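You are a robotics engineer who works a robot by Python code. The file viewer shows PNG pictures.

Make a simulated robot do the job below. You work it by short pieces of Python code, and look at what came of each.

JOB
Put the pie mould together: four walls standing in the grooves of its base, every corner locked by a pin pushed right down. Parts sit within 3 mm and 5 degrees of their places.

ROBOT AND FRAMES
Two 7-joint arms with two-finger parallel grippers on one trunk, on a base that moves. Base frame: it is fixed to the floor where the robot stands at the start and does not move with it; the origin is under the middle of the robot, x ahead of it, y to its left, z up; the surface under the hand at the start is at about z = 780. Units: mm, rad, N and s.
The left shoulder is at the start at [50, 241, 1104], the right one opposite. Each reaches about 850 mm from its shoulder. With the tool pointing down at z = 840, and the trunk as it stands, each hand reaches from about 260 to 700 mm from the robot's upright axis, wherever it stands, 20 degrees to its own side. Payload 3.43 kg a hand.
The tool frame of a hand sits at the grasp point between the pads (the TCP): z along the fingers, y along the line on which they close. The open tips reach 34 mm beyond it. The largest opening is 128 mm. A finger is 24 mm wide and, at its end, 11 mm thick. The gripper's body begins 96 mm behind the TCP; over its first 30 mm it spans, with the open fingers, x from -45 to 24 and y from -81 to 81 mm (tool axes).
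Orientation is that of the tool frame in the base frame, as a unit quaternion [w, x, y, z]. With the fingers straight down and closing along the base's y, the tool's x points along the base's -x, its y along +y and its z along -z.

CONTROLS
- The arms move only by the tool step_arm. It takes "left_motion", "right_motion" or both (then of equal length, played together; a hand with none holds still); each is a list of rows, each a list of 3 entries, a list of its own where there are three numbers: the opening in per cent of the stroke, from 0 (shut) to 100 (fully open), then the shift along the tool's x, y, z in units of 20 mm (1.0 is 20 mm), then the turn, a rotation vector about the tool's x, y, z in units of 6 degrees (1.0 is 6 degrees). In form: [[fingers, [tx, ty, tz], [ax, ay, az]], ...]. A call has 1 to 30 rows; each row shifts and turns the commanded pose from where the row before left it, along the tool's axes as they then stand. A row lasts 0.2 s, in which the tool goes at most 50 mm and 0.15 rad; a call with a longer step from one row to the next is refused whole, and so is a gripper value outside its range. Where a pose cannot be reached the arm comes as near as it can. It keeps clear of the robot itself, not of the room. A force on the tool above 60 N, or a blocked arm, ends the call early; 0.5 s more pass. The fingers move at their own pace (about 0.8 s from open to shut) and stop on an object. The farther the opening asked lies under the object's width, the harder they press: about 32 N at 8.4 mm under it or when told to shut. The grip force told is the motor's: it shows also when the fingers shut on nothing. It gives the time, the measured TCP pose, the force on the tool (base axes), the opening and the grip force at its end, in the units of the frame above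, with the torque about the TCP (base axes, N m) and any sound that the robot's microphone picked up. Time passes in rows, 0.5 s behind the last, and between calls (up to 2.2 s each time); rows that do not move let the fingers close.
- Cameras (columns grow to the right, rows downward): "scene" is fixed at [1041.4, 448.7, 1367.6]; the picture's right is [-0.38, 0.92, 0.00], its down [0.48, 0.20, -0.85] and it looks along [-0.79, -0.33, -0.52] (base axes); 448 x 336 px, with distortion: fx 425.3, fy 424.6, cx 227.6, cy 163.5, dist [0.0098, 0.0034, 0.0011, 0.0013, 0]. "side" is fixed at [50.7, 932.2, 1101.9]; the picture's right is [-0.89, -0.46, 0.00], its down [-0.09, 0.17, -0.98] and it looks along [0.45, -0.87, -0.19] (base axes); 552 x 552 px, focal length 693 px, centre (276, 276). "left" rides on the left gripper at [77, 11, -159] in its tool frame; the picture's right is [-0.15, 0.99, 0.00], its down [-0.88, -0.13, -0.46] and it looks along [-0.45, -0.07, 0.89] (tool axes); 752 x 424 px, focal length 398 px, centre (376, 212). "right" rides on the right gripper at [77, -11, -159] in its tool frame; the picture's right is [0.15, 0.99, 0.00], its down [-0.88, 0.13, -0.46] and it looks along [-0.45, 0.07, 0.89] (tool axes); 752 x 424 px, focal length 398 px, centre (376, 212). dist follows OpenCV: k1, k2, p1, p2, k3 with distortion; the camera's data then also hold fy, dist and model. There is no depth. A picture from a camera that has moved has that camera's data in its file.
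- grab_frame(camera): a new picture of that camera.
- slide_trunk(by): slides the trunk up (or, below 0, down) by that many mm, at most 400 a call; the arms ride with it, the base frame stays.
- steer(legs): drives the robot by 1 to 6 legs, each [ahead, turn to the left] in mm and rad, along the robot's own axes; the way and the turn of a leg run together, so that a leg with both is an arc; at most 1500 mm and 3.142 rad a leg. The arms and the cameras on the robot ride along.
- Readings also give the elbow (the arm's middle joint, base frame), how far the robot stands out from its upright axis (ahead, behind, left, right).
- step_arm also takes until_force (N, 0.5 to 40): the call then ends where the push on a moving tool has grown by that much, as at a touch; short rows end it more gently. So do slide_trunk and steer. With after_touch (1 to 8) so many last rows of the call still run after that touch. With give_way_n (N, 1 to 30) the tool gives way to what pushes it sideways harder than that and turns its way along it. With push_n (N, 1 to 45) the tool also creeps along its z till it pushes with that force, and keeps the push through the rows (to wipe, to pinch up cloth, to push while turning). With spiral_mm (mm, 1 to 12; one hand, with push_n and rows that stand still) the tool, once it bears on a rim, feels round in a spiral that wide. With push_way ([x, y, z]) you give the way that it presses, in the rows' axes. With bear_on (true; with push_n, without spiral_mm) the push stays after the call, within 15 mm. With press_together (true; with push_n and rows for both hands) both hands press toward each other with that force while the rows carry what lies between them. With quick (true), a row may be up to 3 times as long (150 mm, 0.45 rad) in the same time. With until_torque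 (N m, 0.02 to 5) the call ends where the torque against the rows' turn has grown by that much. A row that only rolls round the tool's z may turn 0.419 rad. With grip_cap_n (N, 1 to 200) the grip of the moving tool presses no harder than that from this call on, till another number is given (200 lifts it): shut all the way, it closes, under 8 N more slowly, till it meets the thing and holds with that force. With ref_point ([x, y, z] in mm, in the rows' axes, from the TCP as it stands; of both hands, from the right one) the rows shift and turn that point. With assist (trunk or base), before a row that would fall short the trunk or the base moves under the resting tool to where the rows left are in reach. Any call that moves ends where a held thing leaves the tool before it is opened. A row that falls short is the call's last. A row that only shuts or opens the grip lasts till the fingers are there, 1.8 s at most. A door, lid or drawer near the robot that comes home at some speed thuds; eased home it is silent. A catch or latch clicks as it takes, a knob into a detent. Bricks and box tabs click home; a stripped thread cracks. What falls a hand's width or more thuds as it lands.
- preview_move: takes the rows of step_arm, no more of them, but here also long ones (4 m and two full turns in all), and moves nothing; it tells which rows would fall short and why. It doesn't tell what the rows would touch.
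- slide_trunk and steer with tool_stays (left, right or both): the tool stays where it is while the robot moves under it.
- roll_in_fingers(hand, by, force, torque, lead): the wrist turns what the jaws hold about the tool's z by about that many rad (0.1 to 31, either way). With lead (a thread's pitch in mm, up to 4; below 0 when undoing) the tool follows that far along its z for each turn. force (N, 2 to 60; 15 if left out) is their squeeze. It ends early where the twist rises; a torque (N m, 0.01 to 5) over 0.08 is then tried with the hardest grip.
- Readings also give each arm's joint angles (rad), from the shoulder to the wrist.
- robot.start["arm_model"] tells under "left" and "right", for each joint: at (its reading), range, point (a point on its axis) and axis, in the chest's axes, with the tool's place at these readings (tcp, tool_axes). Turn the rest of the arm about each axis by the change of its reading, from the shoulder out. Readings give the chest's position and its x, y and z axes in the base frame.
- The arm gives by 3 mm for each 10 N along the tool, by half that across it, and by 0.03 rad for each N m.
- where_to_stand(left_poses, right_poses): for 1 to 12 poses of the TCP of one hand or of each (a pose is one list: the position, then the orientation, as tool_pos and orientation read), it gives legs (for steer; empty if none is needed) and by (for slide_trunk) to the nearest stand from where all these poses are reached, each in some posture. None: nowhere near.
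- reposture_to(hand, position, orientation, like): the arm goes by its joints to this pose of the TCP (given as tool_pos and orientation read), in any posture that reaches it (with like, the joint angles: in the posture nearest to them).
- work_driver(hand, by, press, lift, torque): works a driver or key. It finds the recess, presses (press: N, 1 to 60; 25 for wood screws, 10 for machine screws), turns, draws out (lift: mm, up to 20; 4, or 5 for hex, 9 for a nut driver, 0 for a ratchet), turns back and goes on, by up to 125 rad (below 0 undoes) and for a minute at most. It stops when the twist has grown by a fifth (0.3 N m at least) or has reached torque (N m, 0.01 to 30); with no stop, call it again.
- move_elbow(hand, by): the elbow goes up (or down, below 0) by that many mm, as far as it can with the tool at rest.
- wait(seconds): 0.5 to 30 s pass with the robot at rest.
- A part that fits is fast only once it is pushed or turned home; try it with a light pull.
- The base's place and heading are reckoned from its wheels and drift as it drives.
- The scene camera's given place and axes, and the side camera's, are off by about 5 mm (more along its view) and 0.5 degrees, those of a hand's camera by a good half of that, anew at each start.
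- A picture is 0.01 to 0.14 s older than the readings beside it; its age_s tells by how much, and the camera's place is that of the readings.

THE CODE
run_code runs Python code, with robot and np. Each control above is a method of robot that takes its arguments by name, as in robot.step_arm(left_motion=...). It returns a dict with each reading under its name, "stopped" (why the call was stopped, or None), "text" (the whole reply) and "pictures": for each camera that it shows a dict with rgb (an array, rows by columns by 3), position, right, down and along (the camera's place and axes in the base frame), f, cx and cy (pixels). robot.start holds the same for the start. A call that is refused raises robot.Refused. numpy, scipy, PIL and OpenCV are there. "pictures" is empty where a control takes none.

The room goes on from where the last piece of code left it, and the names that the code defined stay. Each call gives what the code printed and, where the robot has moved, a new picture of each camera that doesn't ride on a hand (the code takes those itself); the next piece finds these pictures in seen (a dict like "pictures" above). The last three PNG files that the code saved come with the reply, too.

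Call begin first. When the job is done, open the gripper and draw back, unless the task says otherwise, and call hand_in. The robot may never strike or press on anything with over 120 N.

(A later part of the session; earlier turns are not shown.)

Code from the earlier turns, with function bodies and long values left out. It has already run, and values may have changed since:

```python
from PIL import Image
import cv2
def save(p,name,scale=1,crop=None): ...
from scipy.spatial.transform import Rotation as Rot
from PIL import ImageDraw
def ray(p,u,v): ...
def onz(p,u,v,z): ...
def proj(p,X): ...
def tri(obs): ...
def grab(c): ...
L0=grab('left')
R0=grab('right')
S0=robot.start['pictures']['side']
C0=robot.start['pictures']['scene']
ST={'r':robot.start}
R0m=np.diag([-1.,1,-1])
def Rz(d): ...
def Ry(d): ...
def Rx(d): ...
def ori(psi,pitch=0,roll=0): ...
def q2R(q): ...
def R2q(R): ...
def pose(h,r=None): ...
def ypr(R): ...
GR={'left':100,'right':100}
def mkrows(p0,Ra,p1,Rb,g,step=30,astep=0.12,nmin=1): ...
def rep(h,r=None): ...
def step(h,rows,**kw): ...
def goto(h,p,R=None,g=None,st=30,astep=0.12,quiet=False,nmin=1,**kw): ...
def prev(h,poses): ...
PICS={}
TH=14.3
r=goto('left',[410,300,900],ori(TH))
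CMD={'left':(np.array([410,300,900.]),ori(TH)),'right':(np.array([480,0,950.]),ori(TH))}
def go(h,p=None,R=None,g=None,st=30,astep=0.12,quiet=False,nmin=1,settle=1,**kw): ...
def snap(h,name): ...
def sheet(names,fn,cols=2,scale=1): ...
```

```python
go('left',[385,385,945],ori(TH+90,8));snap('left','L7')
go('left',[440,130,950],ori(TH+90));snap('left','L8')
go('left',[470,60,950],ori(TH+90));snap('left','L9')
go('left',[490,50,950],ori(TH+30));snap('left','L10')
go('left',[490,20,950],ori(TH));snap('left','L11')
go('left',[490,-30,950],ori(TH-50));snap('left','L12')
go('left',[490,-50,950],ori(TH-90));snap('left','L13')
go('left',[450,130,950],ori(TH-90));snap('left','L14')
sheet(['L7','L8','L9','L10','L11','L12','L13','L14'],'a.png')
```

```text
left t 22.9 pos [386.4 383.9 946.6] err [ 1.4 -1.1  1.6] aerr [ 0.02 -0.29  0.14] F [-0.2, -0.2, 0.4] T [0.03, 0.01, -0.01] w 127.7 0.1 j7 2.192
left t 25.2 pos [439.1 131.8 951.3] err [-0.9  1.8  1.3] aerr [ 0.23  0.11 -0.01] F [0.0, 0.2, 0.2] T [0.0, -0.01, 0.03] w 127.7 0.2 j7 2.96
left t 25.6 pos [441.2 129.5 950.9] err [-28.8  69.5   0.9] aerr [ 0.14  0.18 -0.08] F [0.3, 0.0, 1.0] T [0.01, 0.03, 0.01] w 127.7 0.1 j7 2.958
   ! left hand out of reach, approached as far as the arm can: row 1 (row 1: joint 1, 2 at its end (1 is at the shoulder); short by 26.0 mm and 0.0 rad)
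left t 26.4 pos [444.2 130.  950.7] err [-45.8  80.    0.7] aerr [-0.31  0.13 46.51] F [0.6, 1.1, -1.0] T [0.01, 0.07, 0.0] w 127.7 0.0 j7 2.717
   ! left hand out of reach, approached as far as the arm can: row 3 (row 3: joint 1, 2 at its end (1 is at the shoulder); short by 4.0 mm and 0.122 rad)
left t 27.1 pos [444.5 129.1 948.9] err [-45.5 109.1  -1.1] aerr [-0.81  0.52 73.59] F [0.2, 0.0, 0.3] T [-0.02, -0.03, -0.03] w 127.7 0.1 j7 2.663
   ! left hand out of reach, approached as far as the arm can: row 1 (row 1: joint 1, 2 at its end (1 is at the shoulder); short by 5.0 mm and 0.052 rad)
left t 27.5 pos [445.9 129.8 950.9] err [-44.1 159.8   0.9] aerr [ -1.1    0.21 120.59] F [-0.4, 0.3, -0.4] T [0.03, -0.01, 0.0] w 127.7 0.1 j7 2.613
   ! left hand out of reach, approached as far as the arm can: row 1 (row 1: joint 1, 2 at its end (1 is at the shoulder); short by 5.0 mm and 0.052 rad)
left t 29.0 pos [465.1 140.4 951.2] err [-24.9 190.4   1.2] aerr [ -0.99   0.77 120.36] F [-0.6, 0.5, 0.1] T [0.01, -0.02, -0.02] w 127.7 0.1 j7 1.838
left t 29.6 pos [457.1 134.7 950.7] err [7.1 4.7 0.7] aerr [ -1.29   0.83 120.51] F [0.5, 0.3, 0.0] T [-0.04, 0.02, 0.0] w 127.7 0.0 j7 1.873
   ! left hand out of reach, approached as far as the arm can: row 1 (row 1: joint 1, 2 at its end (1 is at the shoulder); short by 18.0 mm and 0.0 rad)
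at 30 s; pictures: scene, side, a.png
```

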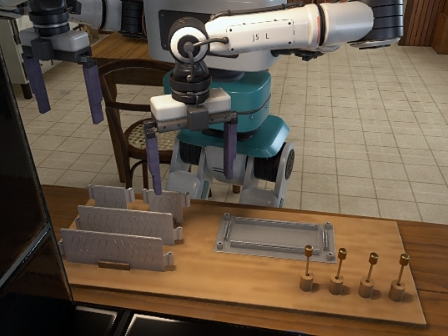

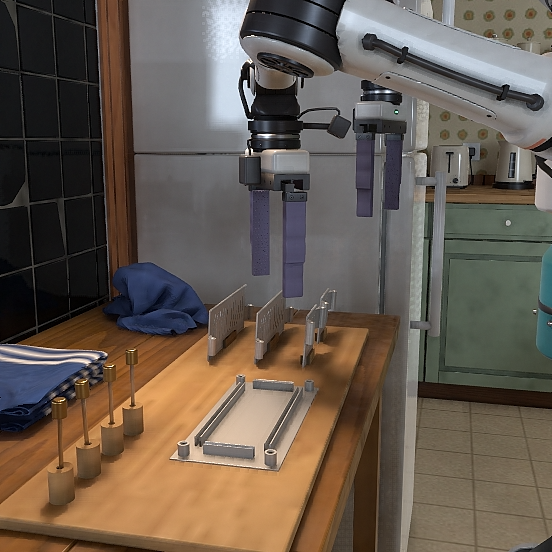

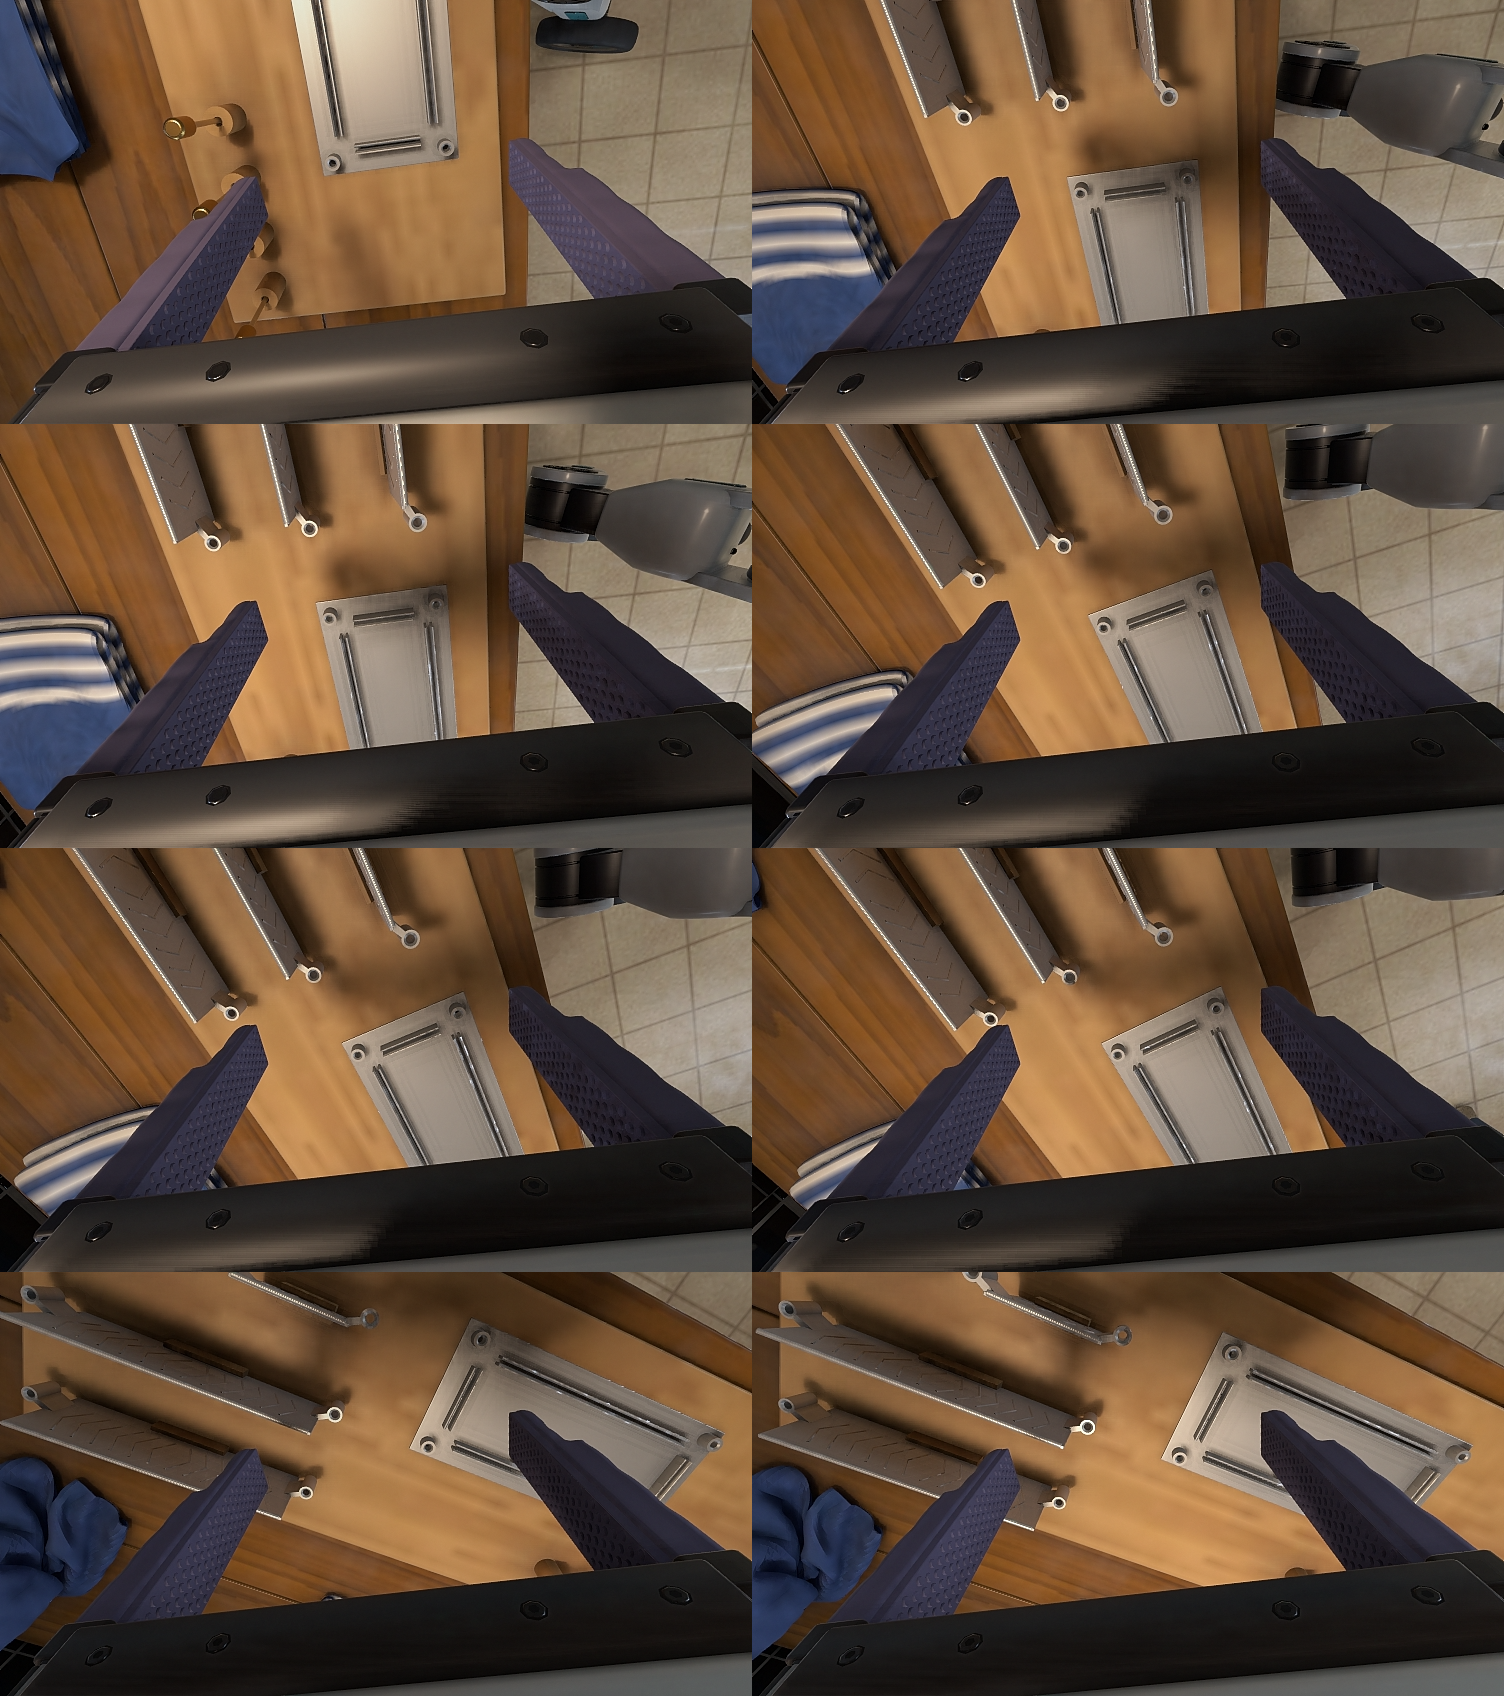

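```python
CMD['left']=pose('left')
class Halt(Exception):pass
def go(h,p=None,R=None,g=None,st=30,astep=0.12,quiet=False,nmin=1,settle=1,tol=6,**kw):
    if g is not None: GR[h]=g
    p0,Ra=CMD[h]
    if R is None:R=Ra
    p=p0.copy() if p is None else np.array(p,float)
    rows=mkrows(p0,Ra,p,R,GR[h],st,astep,nmin)+[[float(GR[h]),[0,0,0],[0,0,0]]]*settle
    bad=False
    for i in range(0,len(rows),30):
        r=step(h,rows[i:i+30],**kw)
        if 'out of reach' in r['text']: bad=True
        if r['stopped'] or bad:break
    pm,Rm=pose(h)
    ae=np.degrees(Rot.from_matrix(Rm@R.T).as_rotvec())
    soft=any(k in kw for k in('until_force','push_n','give_way_n'))
    if not soft and (r['stopped'] or np.linalg.norm(pm-p)>tol or np.linalg.norm(ae)>2.5): bad=True
    if r['stopped'] or bad: CMD[h]=(pm,Rm)
    else: CMD[h]=(p,R)
    if not quiet or bad:
        print(h,'t',r['time_s'],'pos',pm,'err',pm-p,'aerr',ae,'F',r[h+'_contact_force'],'T',r[h+'_torque'],'w',r[h+'_grip_width'],r[h+'_gripper_force'],'j7',r[h+'_joint angles'][6])
    for l in r['text'].split('\n'):
        if any(w in l for w in('sound','short','heard','reach')): print('   !',l)
    if bad: raise Halt()
    return r
print(ST['r']['text'])
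for psi in (TH+90,TH-90,TH,TH-180):
    for P in ([455,280,850],[375,265,850],[390,385,850]):
        print(psi,P,end=' ');prev('right',[([480,0,950],ori(psi/2)),([P[0],P[1],950],ori(psi)),(P,ori(psi))])
```

```text
time_s: 29.6
left_tool_pos: [457.1, 134.7, 950.7]
left_orientation: [0.001, -0.381, 0.924, -0.011]
left_contact_force: [0.5, 0.3, 0.0]
left_torque: [-0.04, 0.02, 0.0]
left_grip_width: 127.7
left_gripper_force: 0.0
left_joint angles: [-1.173, 2.557, 1.311, 1.731, 1.892, -1.468, 1.873]
left_elbow: [299.5, 397.1, 1204.1]
left hand out of reach, approached as far as the arm can: row 1 (row 1: joint 1, 2 at its end (1 is at the shoulder); short by 18.0 mm and 0.0 rad)
right_tool_pos: [419.5, -169.2, 1020.8]
right_orientation: [0.002, 0.0, 1.0, 0.0]
right_contact_force: [0.6, 0.9, 0.3]
right_torque: [0.01, -0.01, 0.03]
right_grip_width: 127.9
right_gripper_force: 0.1
right_joint angles: [1.887, 0.71, -1.477, 1.824, -1.26, 1.796, -1.981]
right_elbow: [288.4, -428.6, 1184.6]
left joints allow a turn about the tool's z of: [4.887, -1.047]
trunk travel left (down, up): [-275.0, 126.0]
robot x, y, heading: [0.7, -0.2, -0.001]
stands out: [524.0, 280.0, 462.0, 490.0]
chest position: [-0.2, 0.0, 1105.6]
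chest axes: [[1.0, 0.0, -0.0002], [0.0, 1.0, 0.0], [0.0002, 0.0, 1.0]]
104.3 [455, 280, 850] right hand would fall short: row 3, 4, 5 (row 3: joint 7 at its end (1 is at the shoulder); short by 82.0 mm and 0.262 rad; no clear posture reaches the last pose from here; with assist the robot looks for a place from which the rows are in reach)
104.3 [375, 265, 850] right hand would fall short: row 3, 4, 5 (row 3: the arm would meet the other arm; short by 72.0 mm and 0.244 rad; no clear posture reaches the last pose from here; it does with the tool turned by [0.454, -0.262, 0.0] rad about the base axes; with assist the robot looks for a place from which the rows are in reach)
104.3 [390, 385, 850] right hand would fall short: row 3, 4, 5 (row 3: the arm would meet the other arm; short by 129.0 mm and 0.297 rad; no clear posture reaches the last pose from here; with assist the robot looks for a place from which the rows are in reach)
-75.7 [455, 280, 850] right hand would fall short: row 3, 4, 5 (row 3: the arm would meet the other arm; short by 71.0 mm and 0.157 rad; no clear posture reaches the last pose from here; with assist the robot looks for a place from which the rows are in reach)
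-75.7 [375, 265, 850] right hand would fall short: row 3, 4, 5 (row 3: the arm would meet the other arm; short by 71.0 mm and 0.157 rad; no clear posture reaches the last pose from here; with assist the robot looks for a place from which the rows are in reach)
-75.7 [390, 385, 850] right hand would fall short: row 3, 4, 5 (row 3: the arm would meet the other arm; short by 129.0 mm and 0.209 rad; no clear posture reaches the last pose from here; with assist the robot looks for a place from which the rows are in reach)
14.3 [455, 280, 850] right hand would fall short: row 2, 3, 4 (row 2: the arm would meet the other arm; short by 75.0 mm and 0.035 rad; no clear posture reaches the last pose from here; with assist the robot looks for a place from which the rows are in reach)
14.3 [375, 265, 850] right hand would fall short: row 2, 3, 4 (row 2: the arm would meet the other arm; short by 74.0 mm and 0.035 rad; no clear posture reaches the last pose from here; it does with the tool turned by [0.454, -0.262, 0.0] rad about the base axes; with assist the robot looks for a place from which the rows are in reach)
14.3 [390, 385, 850] right hand would fall short: row 2, 3, 4 (row 2: the arm would meet the other arm; short by 131.0 mm and 0.052 rad; no clear posture reaches the last pose from here; with assist the robot looks for a place from which the rows are in reach)
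-165.7 [455, 280, 850] right hand would fall short: row 4, 5, 6, 7 (row 4: the arm would meet the other arm; short by 76.0 mm and 0.401 rad; no clear posture reaches the last pose from here; with assist the robot looks for a place from which the rows are in reach)
-165.7 [375, 265, 850] right hand would fall short: row 4, 5, 6, 7 (row 4: the arm would meet the other arm; short by 77.0 mm and 0.401 rad; no clear posture reaches the last pose from here; it does with the tool turned by [0.454, -0.262, 0.0] rad about the base axes; with assist the robot looks for a place from which the rows are in reach)
-165.7 [390, 385, 850] right hand would fall short: row 4, 5, 6, 7 (row 4: the arm would meet the other arm; short by 114.0 mm and 0.419 rad; no clear posture reaches the last pose from here; with assist the robot looks for a place from which the rows are in reach)
at 30 s; pictures: scene, side
```

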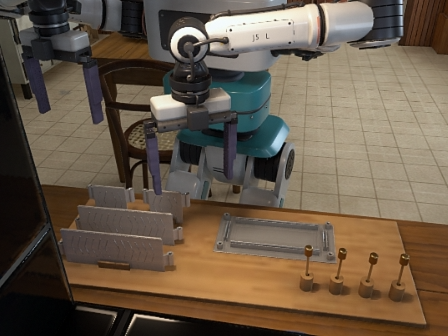

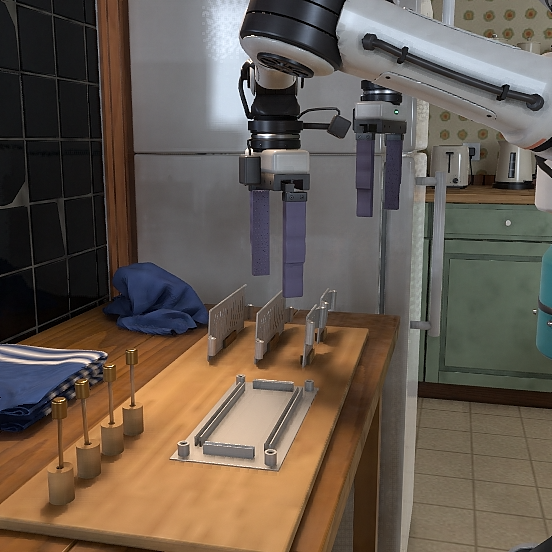

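```python
from scipy.optimize import least_squares
AM=robot.start['arm_model']
def fk(h,q,chest=np.array([0,0,1104.])):
    m=AM[h];R=np.eye(3);t=np.zeros(3);pts=[]
    for i in range(7):
        a=np.array(m['axis'][i]);a=a/np.linalg.norm(a);p=np.array(m['point'][i])
        pts.append(R@p+t+chest)
        Ri=Rot.from_rotvec(a*(q[i]-m['at'][i])).as_matrix()
        t=t+R@(p-Ri@p);R=R@Ri
    return R@m['tcp']+t+chest,R@np.array(m['tool_axes']).T,pts
def ik(h,p,R,q0):
    rg=np.array(AM[h]['range'])
    def f(q):
        P,RR,_=fk(h,q);return np.r_[P-p,200*Rot.from_matrix(RR@R.T).as_rotvec(),0.3*(q[:6]-q0[:6])]
    s=least_squares(f,np.clip(q0,rg[:,0]+.06,rg[:,1]-.06),bounds=(rg[:,0]+.05,rg[:,1]-.05));return s.x,np.linalg.norm(s.fun[:6]),fk(h,s.x)[2][3]
print(fk('left',ST['r']['left_joint angles'])[0])
qm=np.array([1.747,0.159,1.552,1.347,1.408,1.656,1.2])
print(fk('left',qm)[:2])
for P,psi in [([440,-50,850],104),([560,30,850],104),([460,280,850],-76),([375,265,850],104),([390,385,850],14),([390,385,850],194),([440,185,850],194),([490,500,880],14),([440,250,1000],14)]:
    print(P,psi,ik('left',np.array(P),ori(psi),qm))
```

```text
[457.71 134.9  949.49]
(array([387.33, 594.85, 934.04]), array([[-0.91,  0.42,  0.01],
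       [ 0.42,  0.91, -0.06],
       [-0.03, -0.05, -1.  ]]))
[440, -50, 850] 104 (array([ 1.95, -0.35,  2.52,  2.01,  1.81,  1.57,  2.95]), np.float64(288.6567054680902), array([ 329.98,  145.46, 1198.46]))
[560, 30, 850] 104 (array([ 1.91, -0.35,  2.52,  1.7 ,  1.95,  1.3 ,  2.95]), np.float64(244.604026645835), array([ 333.24,  145.46, 1188.17]))
[460, 280, 850] -76 (array([ 2.18, -0.35,  2.52,  1.7 ,  0.99,  1.  ,  0.94]), np.float64(25.971699202780222), array([ 300.97,  145.46, 1259.96]))
[375, 265, 850] 104 (array([ 2.31, -0.35,  2.52,  2.4 ,  1.77,  0.89,  2.95]), np.float64(81.95345555514922), array([ 279.05,  145.46, 1290.67]))
[390, 385, 850] 14 (array([ 2.14, -0.35,  2.28,  1.97,  1.19,  0.96,  2.08]), np.float64(0.001815435563697998), array([ 306.7 ,  148.69, 1252.41]))
[390, 385, 850] 194 (array([ 2.14, -0.35,  2.28,  1.97,  1.19,  0.96, -1.06]), np.float64(0.0018152187360750594), array([ 306.75,  148.69, 1252.31]))
[440, 185, 850] 194 (array([ 2.11, -0.35,  2.52,  1.59,  1.05,  1.24, -0.58]), np.float64(88.09813444525089), array([ 311.39,  145.46, 1241.79]))
[490, 500, 880] 14 (array([ 1.64, -0.1 ,  1.63,  1.3 ,  1.49,  1.54,  2.2 ]), np.float64(0.00014993767550581423), array([ 359.72,  228.99, 1124.05]))
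[440, 250, 1000] 14 (array([ 2.52, -0.35,  2.52,  1.65,  0.74,  1.33,  2.69]), np.float64(44.13321272165862), array([ 235.81,  145.46, 1333.75]))
at 30 s; pictures: none, as the robot has not moved
```

```python
qm=np.array([1.747,0.159,-1.552,1.347,-1.408,1.656,-1.2])
print(fk('left',qm)[:2])
rg=np.array(AM['left']['range'])
for j5,j6 in [(-1.408,1.656),(1.408,1.656),(-1.408,-1.656),(1.408,-1.656)]:
    q=qm.copy();q[4]=j5;q[5]=j6;print(j5,j6,fk('left',q)[0],fk('left',q)[1][:,2])
for q7 in (0,):
  qm[6]=q7
  for P,psi in [([440,-50,850],104),([560,30,850],104),([560,30,850],-76),([460,280,850],-76),([375,265,850],104),([390,385,850],14),([390,385,850],194),([440,185,850],194),([440,185,850],14),([490,500,880],14),([440,250,1000],14)]:
    print(P,psi,ik('left',np.array(P),ori(psi),qm))
```

```text
(array([481.13,  -0.19, 950.79]), array([[-0.74, -0.68, -0.  ],
       [-0.68,  0.74,  0.  ],
       [ 0.  ,  0.  , -1.  ]]))
-1.408 1.656 [481.13  -0.19 950.79] [-0.  0. -1.]
1.408 1.656 [ 398.44    8.45 1407.46] [-0.35  0.04  0.93]
-1.408 -1.656 [ 468.11   36.91 1419.43] [-0.06  0.16  0.99]
1.408 -1.656 [550.81  28.29 962.98] [ 0.29  0.12 -0.95]
[440, -50, 850] 104 (array([ 1.59,  0.06, -1.65,  1.43, -1.54,  1.49,  0.04]), np.float64(0.0001404628391356303), array([ 360.56,  239.13, 1109.03]))
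[560, 30, 850] 104 (array([ 1.58,  0.11, -1.66,  1.02, -1.52,  1.5 , -0.42]), np.float64(0.00032283437353202105), array([ 360.34,  254.04, 1105.29]))
[560, 30, 850] -76 (array([ 1.58,  0.11, -1.66,  1.02, -1.52,  1.5 ,  2.72]), np.float64(0.00032164909803925165), array([ 360.33,  254.15, 1105.29]))
[460, 280, 850] -76 (array([ 1.61,  0.97, -1.68,  1.79, -1.57,  1.49,  2.64]), np.float64(0.0006697876714965673), array([ 241.65,  485.57, 1109.3 ]))
[375, 265, 850] 104 (array([ 1.61,  1.12, -1.68,  2.15, -1.6 ,  1.5 , -0.3 ]), np.float64(0.0008825757314921029), array([ 203.65,  511.11, 1108.42]))
[390, 385, 850] 14 (array([ 1.62,  1.36, -1.68,  1.97, -1.59,  1.51, -2.29]), np.float64(0.0009079637607152106), array([ 133.29,  540.43, 1105.81]))
[390, 385, 850] 194 (array([ 1.62,  1.36, -1.68,  1.97, -1.59,  1.51,  0.86]), np.float64(0.000907846936852713), array([ 133.27,  540.43, 1105.81]))
[440, 185, 850] 194 (array([ 1.6 ,  0.77, -1.67,  1.87, -1.57,  1.49,  1.34]), np.float64(0.0006233145236074468), array([ 286.45,  442.52, 1110.09]))
[440, 185, 850] 14 (array([ 1.6 ,  0.77, -1.67,  1.87, -1.57,  1.49, -1.8 ]), np.float64(0.0006232821761628701), array([ 286.49,  442.48, 1110.08]))
[490, 500, 880] 14 (array([ 1.66,  1.17, -1.66,  1.3 , -1.54,  1.57, -2.77]), np.float64(0.0004912621361390348), array([ 189.79,  518.37, 1114.66]))
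[440, 250, 1000] 14 (array([ 1.84,  0.9 , -1.5 ,  1.79, -1.34,  1.81, -1.97]), np.float64(0.0004990294351021645), array([ 250.51,  471.34, 1161.53]))
at 30 s; pictures: none, as the robot has not moved
```

```python
go('left',[420,330,1000],ori(45))
go('left',[400,350,1070],ori(45))
q,e,_=ik('left',np.array([400,350,1070.]),ori(90),np.array([1.9,1.1,-1.5,1.9,-1.3,1.8,-0.4]));print(q,e)
r=robot.reposture_to(hand='left',position=[400,350,1070],orientation=R2q(ori(90)),like=[float(x) for x in q]);ST['r']=r
print(r['text'])
CMD['left']=(np.array([400,350,1070.]),ori(90))
```

```text
left t 31.5 pos [ 419.1  331.9 1000.7] err [-0.9  1.9  0.7] aerr [-0.12 -0.3  -0.08] F [0.3, 0.2, 0.3] T [0.02, 0.02, -0.02] w 127.7 0.1 j7 1.461
left t 32.6 pos [ 396.7  351.3 1070.2] err [-3.3  1.3  0.2] aerr [-0.12 -0.3   0.03] F [0.7, -0.7, 0.0] T [-0.02, 0.0, 0.01] w 127.7 0.1 j7 1.421
[ 2.16  1.13 -1.65  1.76 -1.22  1.96 -0.87] 0.00048656801679611565
time_s: 40.2
left_tool_pos: [400.0, 349.5, 1069.8]
left_orientation: [0.0, 0.708, -0.706, 0.0]
left_contact_force: [0.1, 0.9, -0.8]
left_torque: [0.01, 0.03, 0.0]
left_grip_width: 127.7
left_gripper_force: 0.0
left_joint angles: [2.189, 1.122, -1.684, 1.763, -1.211, 1.95, -0.876]
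left_elbow: [175.7, 513.7, 1186.9]
right_tool_pos: [419.3, -169.1, 1021.0]
right_orientation: [0.002, 0.0, 1.0, 0.0]
right_contact_force: [0.0, -0.2, 0.3]
right_torque: [-0.03, 0.0, 0.01]
right_grip_width: 127.9
right_gripper_force: 0.1
right_joint angles: [1.902, 0.709, -1.485, 1.819, -1.25, 1.794, -1.984]
right_elbow: [286.2, -426.5, 1185.4]
trunk travel left (down, up): [-275.0, 126.0]
robot x, y, heading: [0.7, -0.2, -0.001]
stands out: [481.0, 280.0, 576.0, 489.0]
chest position: [-0.1, -0.6, 1102.0]
chest axes: [[1.0, 0.0, 0.0001], [0.0, 1.0, 0.0], [-0.0001, 0.0, 1.0]]
at 40 s; pictures: scene, side
```

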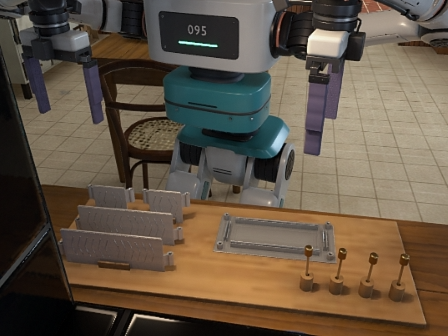

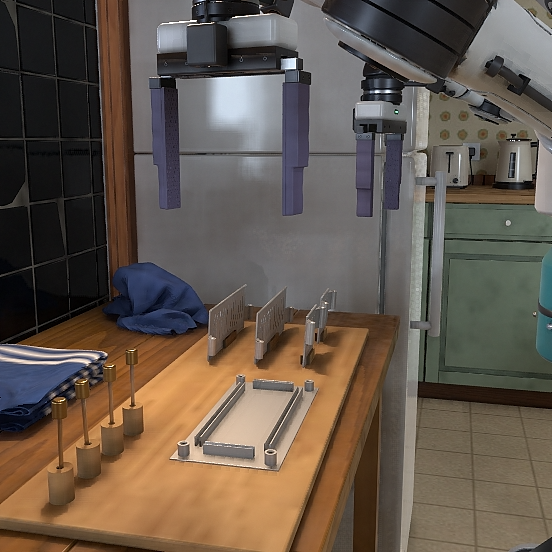

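```python
CMD['right']=pose('right')
go('right',[380,-330,1020],ori(0))
go('left',[400,300,960],ori(TH+135));snap('left','L15')
go('left',[400,285,920],ori(TH+180));snap('left','L16')
go('left',[430,200,920],ori(TH+225));snap('left','L17')
go('left',[440,170,920],ori(TH+270));snap('left','L18')
go('left',[490,20,950],ori(TH+180));snap('left','L19')
go('left',[500,-20,950],ori(TH+90));snap('left','L20')
go('left',[490,20,950],ori(TH+45));snap('left','L21')
go('left',[480,20,950],ori(TH));snap('left','L22')
sheet(['L15','L16','L17','L18','L19','L20','L21','L22'],'a.png')
```

```text
right t 41.8 pos [ 381.  -330.4 1019. ] err [ 1.  -0.4 -1. ] aerr [0.11 0.11 0.11] F [0.4, 0.9, -0.6] T [-0.01, -0.02, -0.04] w 127.9 0.0 j7 -2.33
left t 44.0 pos [401.9 300.4 960.1] err [1.9 0.4 0.1] aerr [0.   0.   0.32] F [-1.3, 0.2, 0.2] T [0.0, 0.03, 0.0] w 127.7 0.1 j7 0.316
left t 45.8 pos [400.6 284.6 920.9] err [ 0.6 -0.4  0.9] aerr [-0.01  0.11  0.18] F [0.2, 0.2, 0.4] T [0.03, 0.01, -0.02] w 127.7 0.1 j7 1.147
left t 47.7 pos [429.7 199.8 920.3] err [-0.3 -0.2  0.3] aerr [0.04 0.16 0.03] F [-0.1, -0.2, -0.5] T [-0.01, 0.03, -0.01] w 127.7 0.1 j7 2.077
left t 49.4 pos [438.4 169.2 919.7] err [-1.6 -0.8 -0.3] aerr [-0.04  0.32  0.24] F [-0.2, -0.2, 1.0] T [0.01, -0.03, -0.01] w 127.7 0.0 j7 2.889
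left t 52.5 pos [491.3  19.9 948.4] err [ 1.3 -0.1 -1.6] aerr [0.21 0.14 0.06] F [0.3, 0.4, 0.5] T [-0.03, -0.01, 0.0] w 127.7 0.1 j7 1.377
left t 55.8 pos [499.1 -20.7 948.5] err [-0.9 -0.7 -1.5] aerr [-0.27  0.21  0.08] F [0.2, 0.1, -0.1] T [-0.02, 0.05, 0.02] w 127.7 0.0 j7 -0.192
left t 57.5 pos [490.8  19.6 949. ] err [ 0.8 -0.4 -1. ] aerr [-0.04 -0.16 -0.22] F [-1.2, -0.5, 0.5] T [-0.01, 0.03, -0.05] w 127.7 0.0 j7 -0.955
left t 59.2 pos [479.3  20.  949.4] err [-0.7  0.  -0.6] aerr [ 0.03 -0.23 -0.16] F [0.2, -0.1, 0.5] T [0.0, -0.04, 0.03] w 127.7 0.0 j7 -1.696
at 59 s; pictures: scene, side, a.png
```

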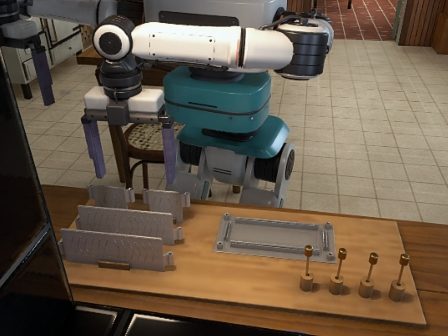

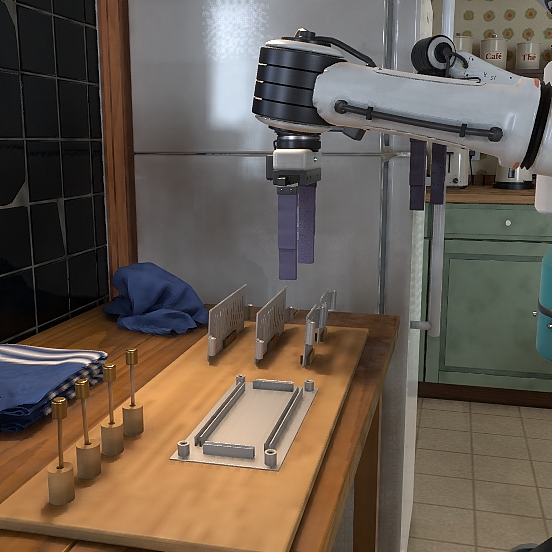

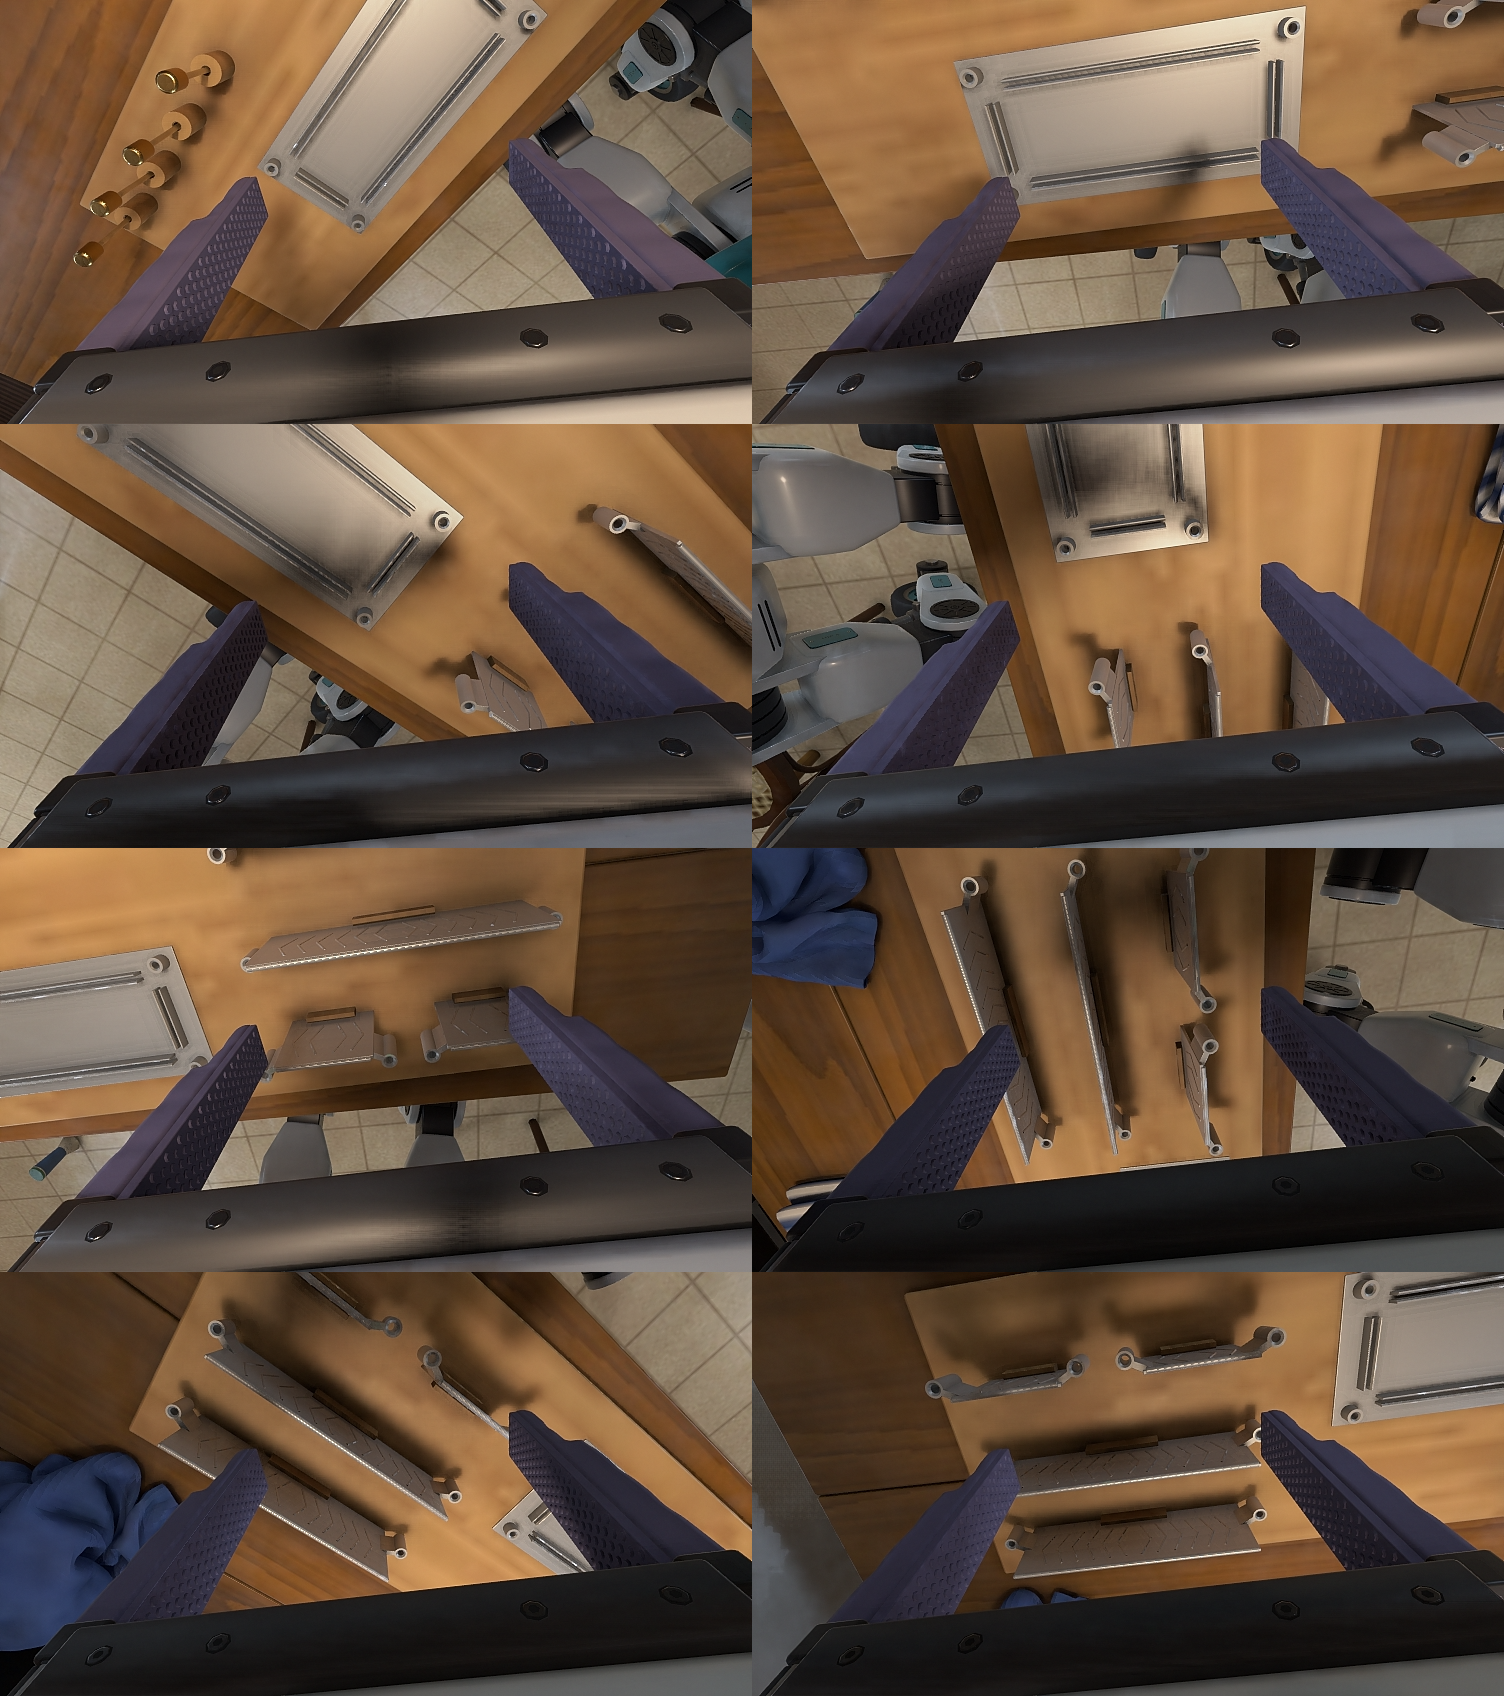

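```python
OBS={}
def add(n,d,s=1,ox=0,oy=0):
    for k,(u,v) in d.items(): OBS[(n,k)]=np.array([(u-ox)/s,(v-oy)/s])
add('L1',dict(Snn=(363,187),Snp=(1047,84),Ap=(196,490)),2)
add('R1',dict(Dm=(413,120),Dp=(727,168),Cm=(826,184),Cp=(1115,230),Bm=(458,484),Bp=(965,548),Snn=(1274,192),Sfn=(1179,409)),2)
add('L2',dict(Sfn=(224,140),Sfp=(531,96),Ap=(86,161),Bp=(131,253)))
add('L3',dict(Snn=(1080,225),Sfn=(1193,211),Ap=(1198,312),Bp=(1286,301)),1,752)
add('L4',dict(Snn=(240,582),Sfn=(339,646),Ap=(277,724)),1,0,424)
add('L5',dict(Sfn=(944,440),Snp=(1276,525),Sfp=(1191,618),Ap=(759,450)),1,752,424)
add('L6',dict(Sfp=(340,1048),Snp=(454,1033)),1,0,848)
add('R2',dict(Dm=(992,973),Dp=(1127,902),Cm=(1174,877),Am=(1061,1047),Ap=(1341,916),Bm=(1104,1115),Bp=(1362,1008),Sfn=(1443,861)),1,752,848)
add('R3',dict(Am=(146,1285),Ap=(436,1441),Bm=(120,1386),Bp=(388,1513),Cp=(511,1359),Snn=(583,1384)),1,0,1272)
add('R4',dict(Am=(962,1343),Ap=(1285,1392),Sfn=(1375,1407)),1,752,1272)
add('L22',dict(Dm=(934,1389),Dp=(1078,1367),Cm=(1124,1360),Cp=(1275,1337),Snn=(1369,1289),Sfn=(1355,1415),Bm=(1012,1544),Bp=(1260,1515)),1,752,1272)
add('L20',dict(Bm=(969,886),Am=(1076,869),Dp=(1208,1005),Cm=(1210,1046),Cp=(1215,1150)),1,752,848)
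add('L16',dict(Sfp=(969,78),Sfn=(1291,27),Cp=(1463,158)),1,752,0)
add('L17',dict(Sfp=(88,433),Sfn=(442,522),Snn=(365,619),Ap=(619,523),Cp=(468,706)),1,0,424)
add('L18',dict(Snn=(1065,548),Sfn=(1195,530),Ap=(1201,652),Cp=(1096,688)),1,752,424)
add('L15',dict(Sfp=(272,168),Snp=(358,224),Sfn=(530,19)))
HE={'left':np.zeros(6),'right':np.zeros(6)}
def corr(p,d,base=None):
    # d: shift(3, cam axes) and rotvec(3, cam axes, rad)
    M=np.array([p['right'],p['down'],p['along']]).T
    U,_,Vt=np.linalg.svd(M);M=U@Vt
    q=dict(p);q['position']=p['position']+M@d[:3];M=M@Rot.from_rotvec(d[3:]).as_matrix()
    q['right'],q['down'],q['along']=M.T;return q
def toolcorr(p,e):
    # pose noise about the TCP
    Rm=Rot.from_rotvec(e[3:]).as_matrix();q=dict(p)
    q['position']=p['tp']+e[:3]+Rm@(p['position']-p['tp'])
    for k in('right','down','along'):q[k]=Rm@p[k]
    return q
def BA(OBS,sig=0.7,sp=0.4,sa=0.0015,X0=None):
    views=sorted({k[0] for k in OBS});pts=sorted({k[1] for k in OBS})
    X=np.array([X0[k] if X0 and k in X0 else tri([(PICS[n],*uv) for (n,kk),uv in OBS.items() if kk==k])[0] for k in pts])
    by={n:([pts.index(k) for (nn,k) in OBS if nn==n],np.array([uv for (nn,k),uv in OBS.items() if nn==n])) for n in views}
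    sc=np.array([1,1,1,1e-3,1e-3,1e-3])
    def unpack(x):
        return {'left':x[:6]*sc,'right':x[6:12]*sc},x[12:12+6*len(views)].reshape(-1,6)*sc,x[12+6*len(views):].reshape(-1,3)
    def f(x):
        he,E,X=unpack(x);res=[]
        for i,n in enumerate(views):
            c=corr(toolcorr(PICS[n],E[i]),he[PICS[n]['hand']])
            res.append(((proj(c,X[by[n][0]])-by[n][1])/sig).ravel())
        res.append((E/np.array([sp]*3+[sa]*3)).ravel())
        for h in he: res.append(he[h]/np.array([3,3,3,.006,.006,.006]))
        return np.concatenate(res)
    s=least_squares(f,np.r_[np.zeros(12+6*len(views)),X.ravel()],loss='soft_l1',f_scale=2)
    he,E,X=unpack(s.x)
    cams={n:corr(toolcorr(PICS[n],E[i]),he[PICS[n]['hand']]) for i,n in enumerate(views)}
    P={k:X[i] for i,k in enumerate(pts)}
    res={k:proj(cams[k[0]],P[k[1]])-uv for k,uv in OBS.items()}
    cov=np.linalg.inv(s.jac.T@s.jac);sd=np.sqrt(np.diag(cov))
    print('rms px',np.sqrt(np.mean(np.array(list(res.values()))**2)),'E rms',np.sqrt((E**2).mean(0))/sc)
    for j,h in enumerate(he):print(h,he[h]/sc,'+-',sd[6*j:6*j+6])
    return he,cams,P,res,dict(zip(views,E))
HE,CAMS,P,res,E=BA(OBS)
for k in P:print(k,P[k])
for a,b in[('Snn','Snp'),('Sfn','Sfp'),('Snn','Sfn'),('Snp','Sfp'),('Am','Ap'),('Bm','Bp'),('Cm','Cp'),('Dm','Dp')]:
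    d=P[b]-P[a];print(a,b,np.linalg.norm(d),np.degrees(np.arctan2(d[1],d[0])))
def montage(items,fn,half=16,z=6,cols=8):
    tiles=[]
    for p,uv,lab,ov in items:
        c=np.round(uv).astype(int);im=Image.fromarray(p['rgb']).crop((c[0]-half,c[1]-half,c[0]+half,c[1]+half)).resize((2*half*z,)*2,Image.BICUBIC)
        d=ImageDraw.Draw(im);d.text((2,2),lab,fill=(0,255,0))
        for o in ov:
            for q in np.atleast_2d(o):
                x,y=(q-c+half)*z;d.ellipse((x-1,y-1,x+1,y+1),fill=(255,0,0))
        tiles.append(np.array(im))
    while len(tiles)%cols:tiles.append(np.zeros_like(tiles[0]))
    save(np.vstack([np.hstack(tiles[i:i+cols]) for i in range(0,len(tiles),cols)]),fn)
def circ(X,r,n=16):
    a=np.arange(n)*2*np.pi/n;return X+r*np.c_[np.cos(a),np.sin(a),0*a]
montage([(PICS[n],uv,n+k,[proj(CAMS[n],circ(P[k],6.5)),proj(CAMS[n],P[k])]) for (n,k),uv in OBS.items()][:48],'a.png')
```

```text
rms px 20.994564169557968 E rms [ 0.58  0.3   0.28  0.59  0.53 10.29]
left [ -1.83  -2.34  -4.78 -11.06  -7.63   1.74] +- [0.88 1.47 2.36 3.18 2.84 1.66]
right [ 0.09 -0.24  2.66 -3.64  4.06  4.23] +- [0.98 1.46 2.36 3.37 3.12 2.1 ]
Am [543.07 -89.29 834.7 ]
Ap [492.94 114.94 835.73]
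Bm [611.45 -72.44 833.82]
Bp [560.5  131.82 835.66]
Cm [443.74  10.4  863.68]
Cp [421.64  97.24 866.32]
Dm [ 473.91 -109.05  859.3 ]
Dp [450.84 -18.04 861.99]
Sfn [477.58 193.91 810.41]
Sfp [425.67 392.04 821.85]
Snn [390.85 172.27 809.79]
Snp [340.74 374.05 814.79]
Snn Snp 207.97414135345855 103.9475784860093
Sfn Sfp 205.14408541199822 104.68210784340609
Snn Sfn 89.39434702333698 14.007706941655721
Snp Sfp 87.10567534529456 11.959016013493098
Am Ap 210.29852055383077 103.7914694249294
Bm Bp 210.52694884746674 104.0064358088404
Cm Cp 89.65102933816354 104.27650260952477
Dm Dp 93.92532368391399 104.2232967705484
at 59 s; pictures: a.png
```

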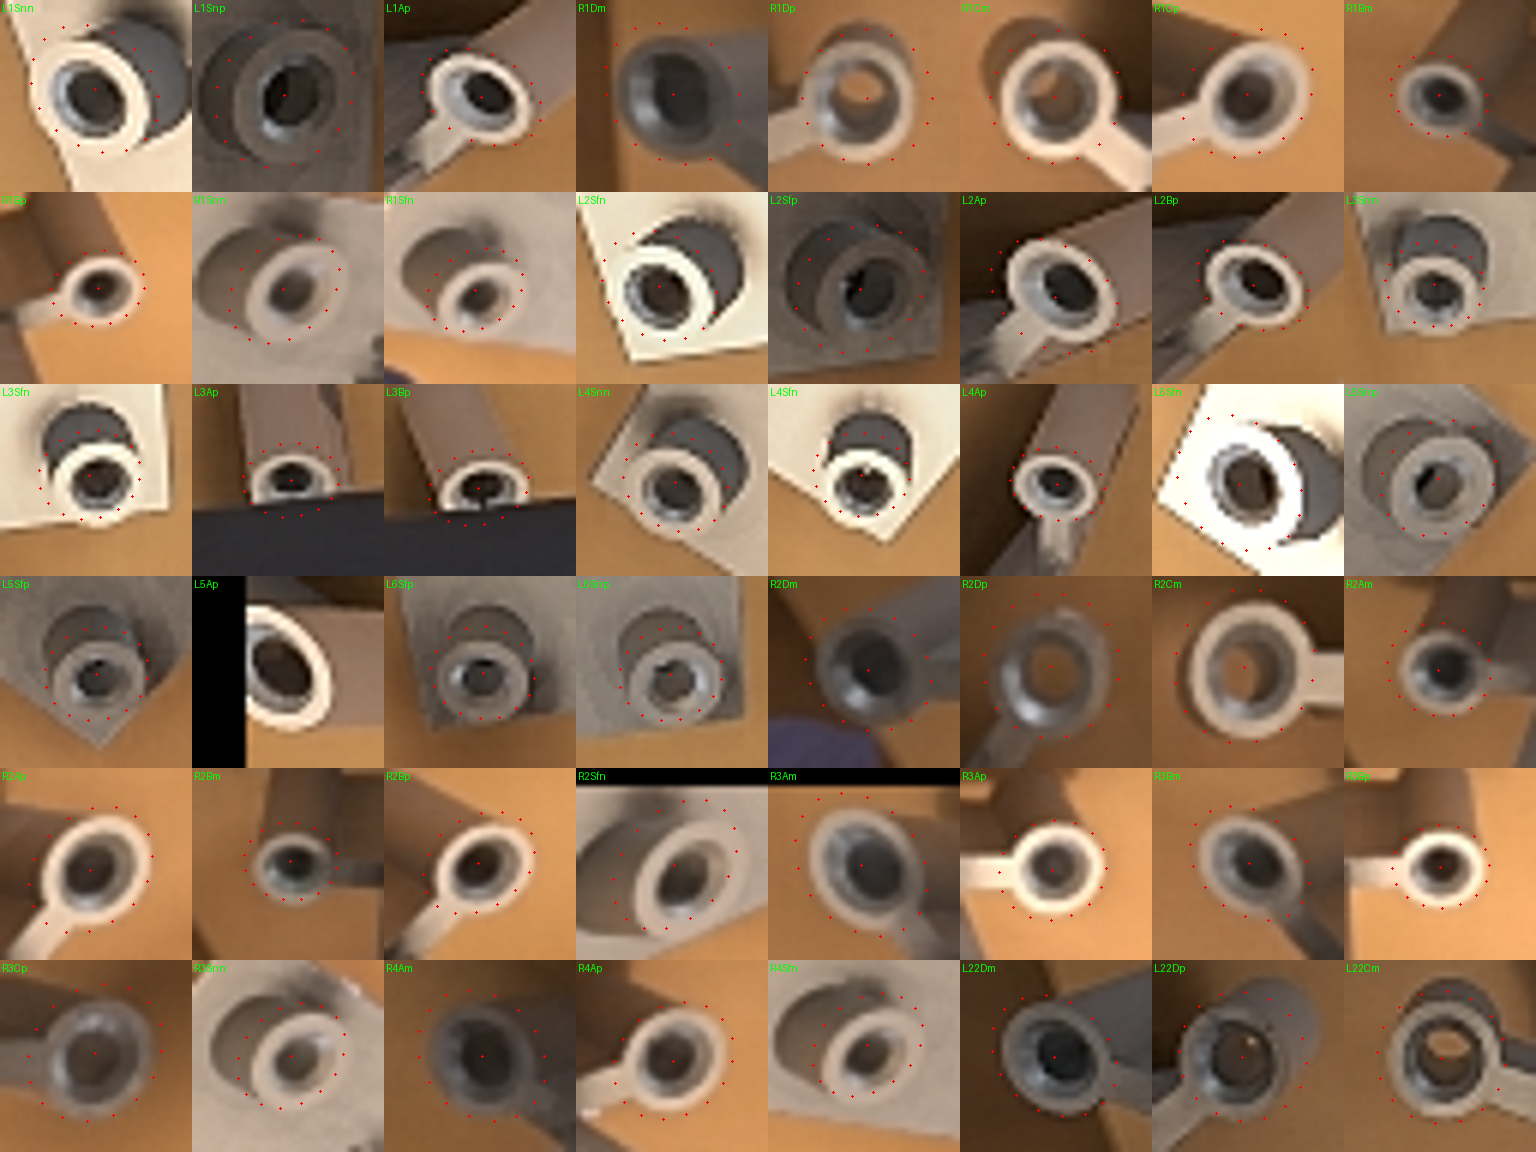

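```python
for k,v in res.items():
    if np.linalg.norm(v)>3: print(k,v)
bad=[k for k,v in res.items() if np.linalg.norm(v)>15]
for k in bad: OBS.pop(k)
HE,CAMS,P,res,E=BA(OBS)
for k,v in res.items():
    if np.linalg.norm(v)>2: print(k,v)
def summ(P):
    for k in P:print(k,P[k])
    for a,b in[('Snn','Snp'),('Sfn','Sfp'),('Snn','Sfn'),('Snp','Sfp'),('Am','Ap'),('Bm','Bp'),('Cm','Cp'),('Dm','Dp')]:
        d=P[b]-P[a];print(a,b,np.linalg.norm(d).round(2),np.degrees(np.arctan2(d[1],d[0])).round(2),(P[a]+P[b])/2)
summ(P)
```

```text
('L5', 'Ap') [  24.07 -116.29]
('L16', 'Sfp') [-0.32  5.35]
('L17', 'Sfp') [  37.18 -133.13]
('L17', 'Ap') [-83.79  80.78]
('L17', 'Cp') [ 4.06 -1.05]
('L15', 'Sfn') [-93.87 -93.18]
rms px 0.47165414607270384 E rms [0.45 0.25 0.25 0.5  0.51 0.61]
left [-2.65 -0.42 -4.16 -3.63 -5.53  0.87] +- [0.85 1.41 2.36 2.83 2.74 1.58]
right [-0.4  -0.25  3.71 -2.62  5.63  3.66] +- [0.97 1.46 2.38 3.29 3.1  2.08]
Am [543.43 -89.3  833.47]
Ap [492.49 114.89 834.72]
Bm [612.02 -72.37 832.35]
Bp [560.62 131.88 834.58]
Cm [443.99  10.08 863.98]
Cp [421.99  97.13 865.39]
Dm [ 473.6  -107.96  861.69]
Dp [451.08 -18.23 862.42]
Sfn [477.97 194.09 809.5 ]
Sfp [427.04 396.38 811.25]
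Snn [390.84 171.96 809.46]
Snp [340.64 374.41 812.59]
Snn Snp 208.61 103.93 [365.74 273.19 811.03]
Sfn Sfp 208.61 104.13 [452.5  295.23 810.38]
Snn Sfn 89.9 14.25 [434.41 183.03 809.48]
Snp Sfp 89.16 14.26 [383.84 385.4  811.92]
Am Ap 210.45 104.01 [517.96  12.79 834.1 ]
Bm Bp 210.62 104.12 [586.32  29.75 833.47]
Cm Cp 89.8 104.19 [432.99  53.6  864.68]
Dm Dp 92.52 104.09 [462.34 -63.1  862.06]
at 59 s; pictures: none, as the robot has not moved
```

```python
from scipy import ndimage as ndi
from matplotlib.path import Path as _P
```

```text
Traceback (most recent call last):
  File "code13", line 3, in <module>
    from matplotlib.path import Path as _P
ModuleNotFoundError: No module named 'matplotlib'
at 59 s; pictures: none, as the robot has not moved
```

```python
from scipy import ndimage as ndi
MASK={}
for h,polys in {'left':[[(235,177),(258,176),(269,215),(203,341),(595,299),(508,180),(508,139),(522,137),(566,166),(584,168),(722,277),(752,282),(752,424),(0,424),(40,380),(78,348),(190,219)]],'right':[[(0,280),(165,162),(222,132),(244,134),(244,182),(150,303),(576,350),(493,212),(505,172),(522,172),(580,215),(720,362),(752,380),(752,424),(0,424)]]}.items():
    m=np.zeros((424,752),np.uint8);cv2.fillPoly(m,[np.array(q) for q in polys],1);MASK[h]=ndi.distance_transform_edt(m==0)
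def samp(img,uv):
    return np.stack([ndi.map_coordinates(img[...,c],[uv[...,1]-.5,uv[...,0]-.5],order=1,mode='nearest') for c in range(3)],-1)
def fimg(p):
    if 'fi' not in p: p['fi']=np.log(cv2.GaussianBlur(p['rgb'].astype(np.float32),(0,0),0.5)+20)
    return p['fi']
def ringfit(p,cam,X,radii=(5.8,4.0),rng=3,ret=False):
    img=fimg(p);c=proj(cam,X);n=40
    best=np.zeros(2)
    rings=[]
    for r in radii:
        a=proj(cam,circ(X,r,n));d=proj(cam,circ(X,r+.1,n))-a;d/=np.linalg.norm(d,axis=1,keepdims=True);rings.append((a,d))
    for stp,R in((.5,rng),(.1,.5)):
        g=np.arange(-R,R+1e-6,stp);D=best+np.stack(np.meshgrid(g,g),-1).reshape(-1,2);sc=0
        for a,d in rings:
            e=np.linalg.norm(samp(img,a+.6*d+D[:,None])-samp(img,a-.6*d+D[:,None]),axis=-1)
            sc=sc+np.sqrt(e).mean(1)
        best=D[np.argmax(sc)]
    return c+best,sc.max()
def camof(n):
    return CAMS[n] if n in CAMS else corr(PICS[n],HE[PICS[n]['hand']])
for rr in (5.2,5.5,5.8,6.1,6.4,3.4,3.7,4.0,4.3):
    print(rr,[np.mean([ringfit(PICS[n],CAMS[n],P[k],(rr,),1.5)[1] for (n,k) in OBS if (k[0]=='S')==s]).round(3) for s in(True,False)])
O2={};items=[]
for n,p in PICS.items():
    if p['hand'] not in MASK or n in('L10','L11','L12'):continue
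    c=camof(n)
    for k in P:
        uv=proj(c,P[k])
        if not(12<uv[0]<740 and 12<uv[1]<412) or MASK[p['hand']][int(uv[1]),int(uv[0])]<11: continue
        u2,s=ringfit(p,c,P[k]);O2[(n,k)]=u2
        items.append((p,u2,f'{n} {k} {s:.2f}',[proj(c,circ(P[k],5.8))+u2-uv]))
print(len(items))
montage(items[:88],'a.png',14,5,11);montage(items[88:],'b.png',14,5,11)
```

```text
5.2 [np.float32(0.577), np.float32(0.641)]
5.5 [np.float32(0.541), np.float32(0.634)]
5.8 [np.float32(0.57), np.float32(0.654)]
6.1 [np.float32(0.578), np.float32(0.587)]
6.4 [np.float32(0.522), np.float32(0.508)]
3.4 [np.float32(0.742), np.float32(0.733)]
3.7 [np.float32(0.691), np.float32(0.705)]
4.0 [np.float32(0.689), np.float32(0.705)]
4.3 [np.float32(0.672), np.float32(0.696)]
131
at 59 s; pictures: a.png, b.png
```

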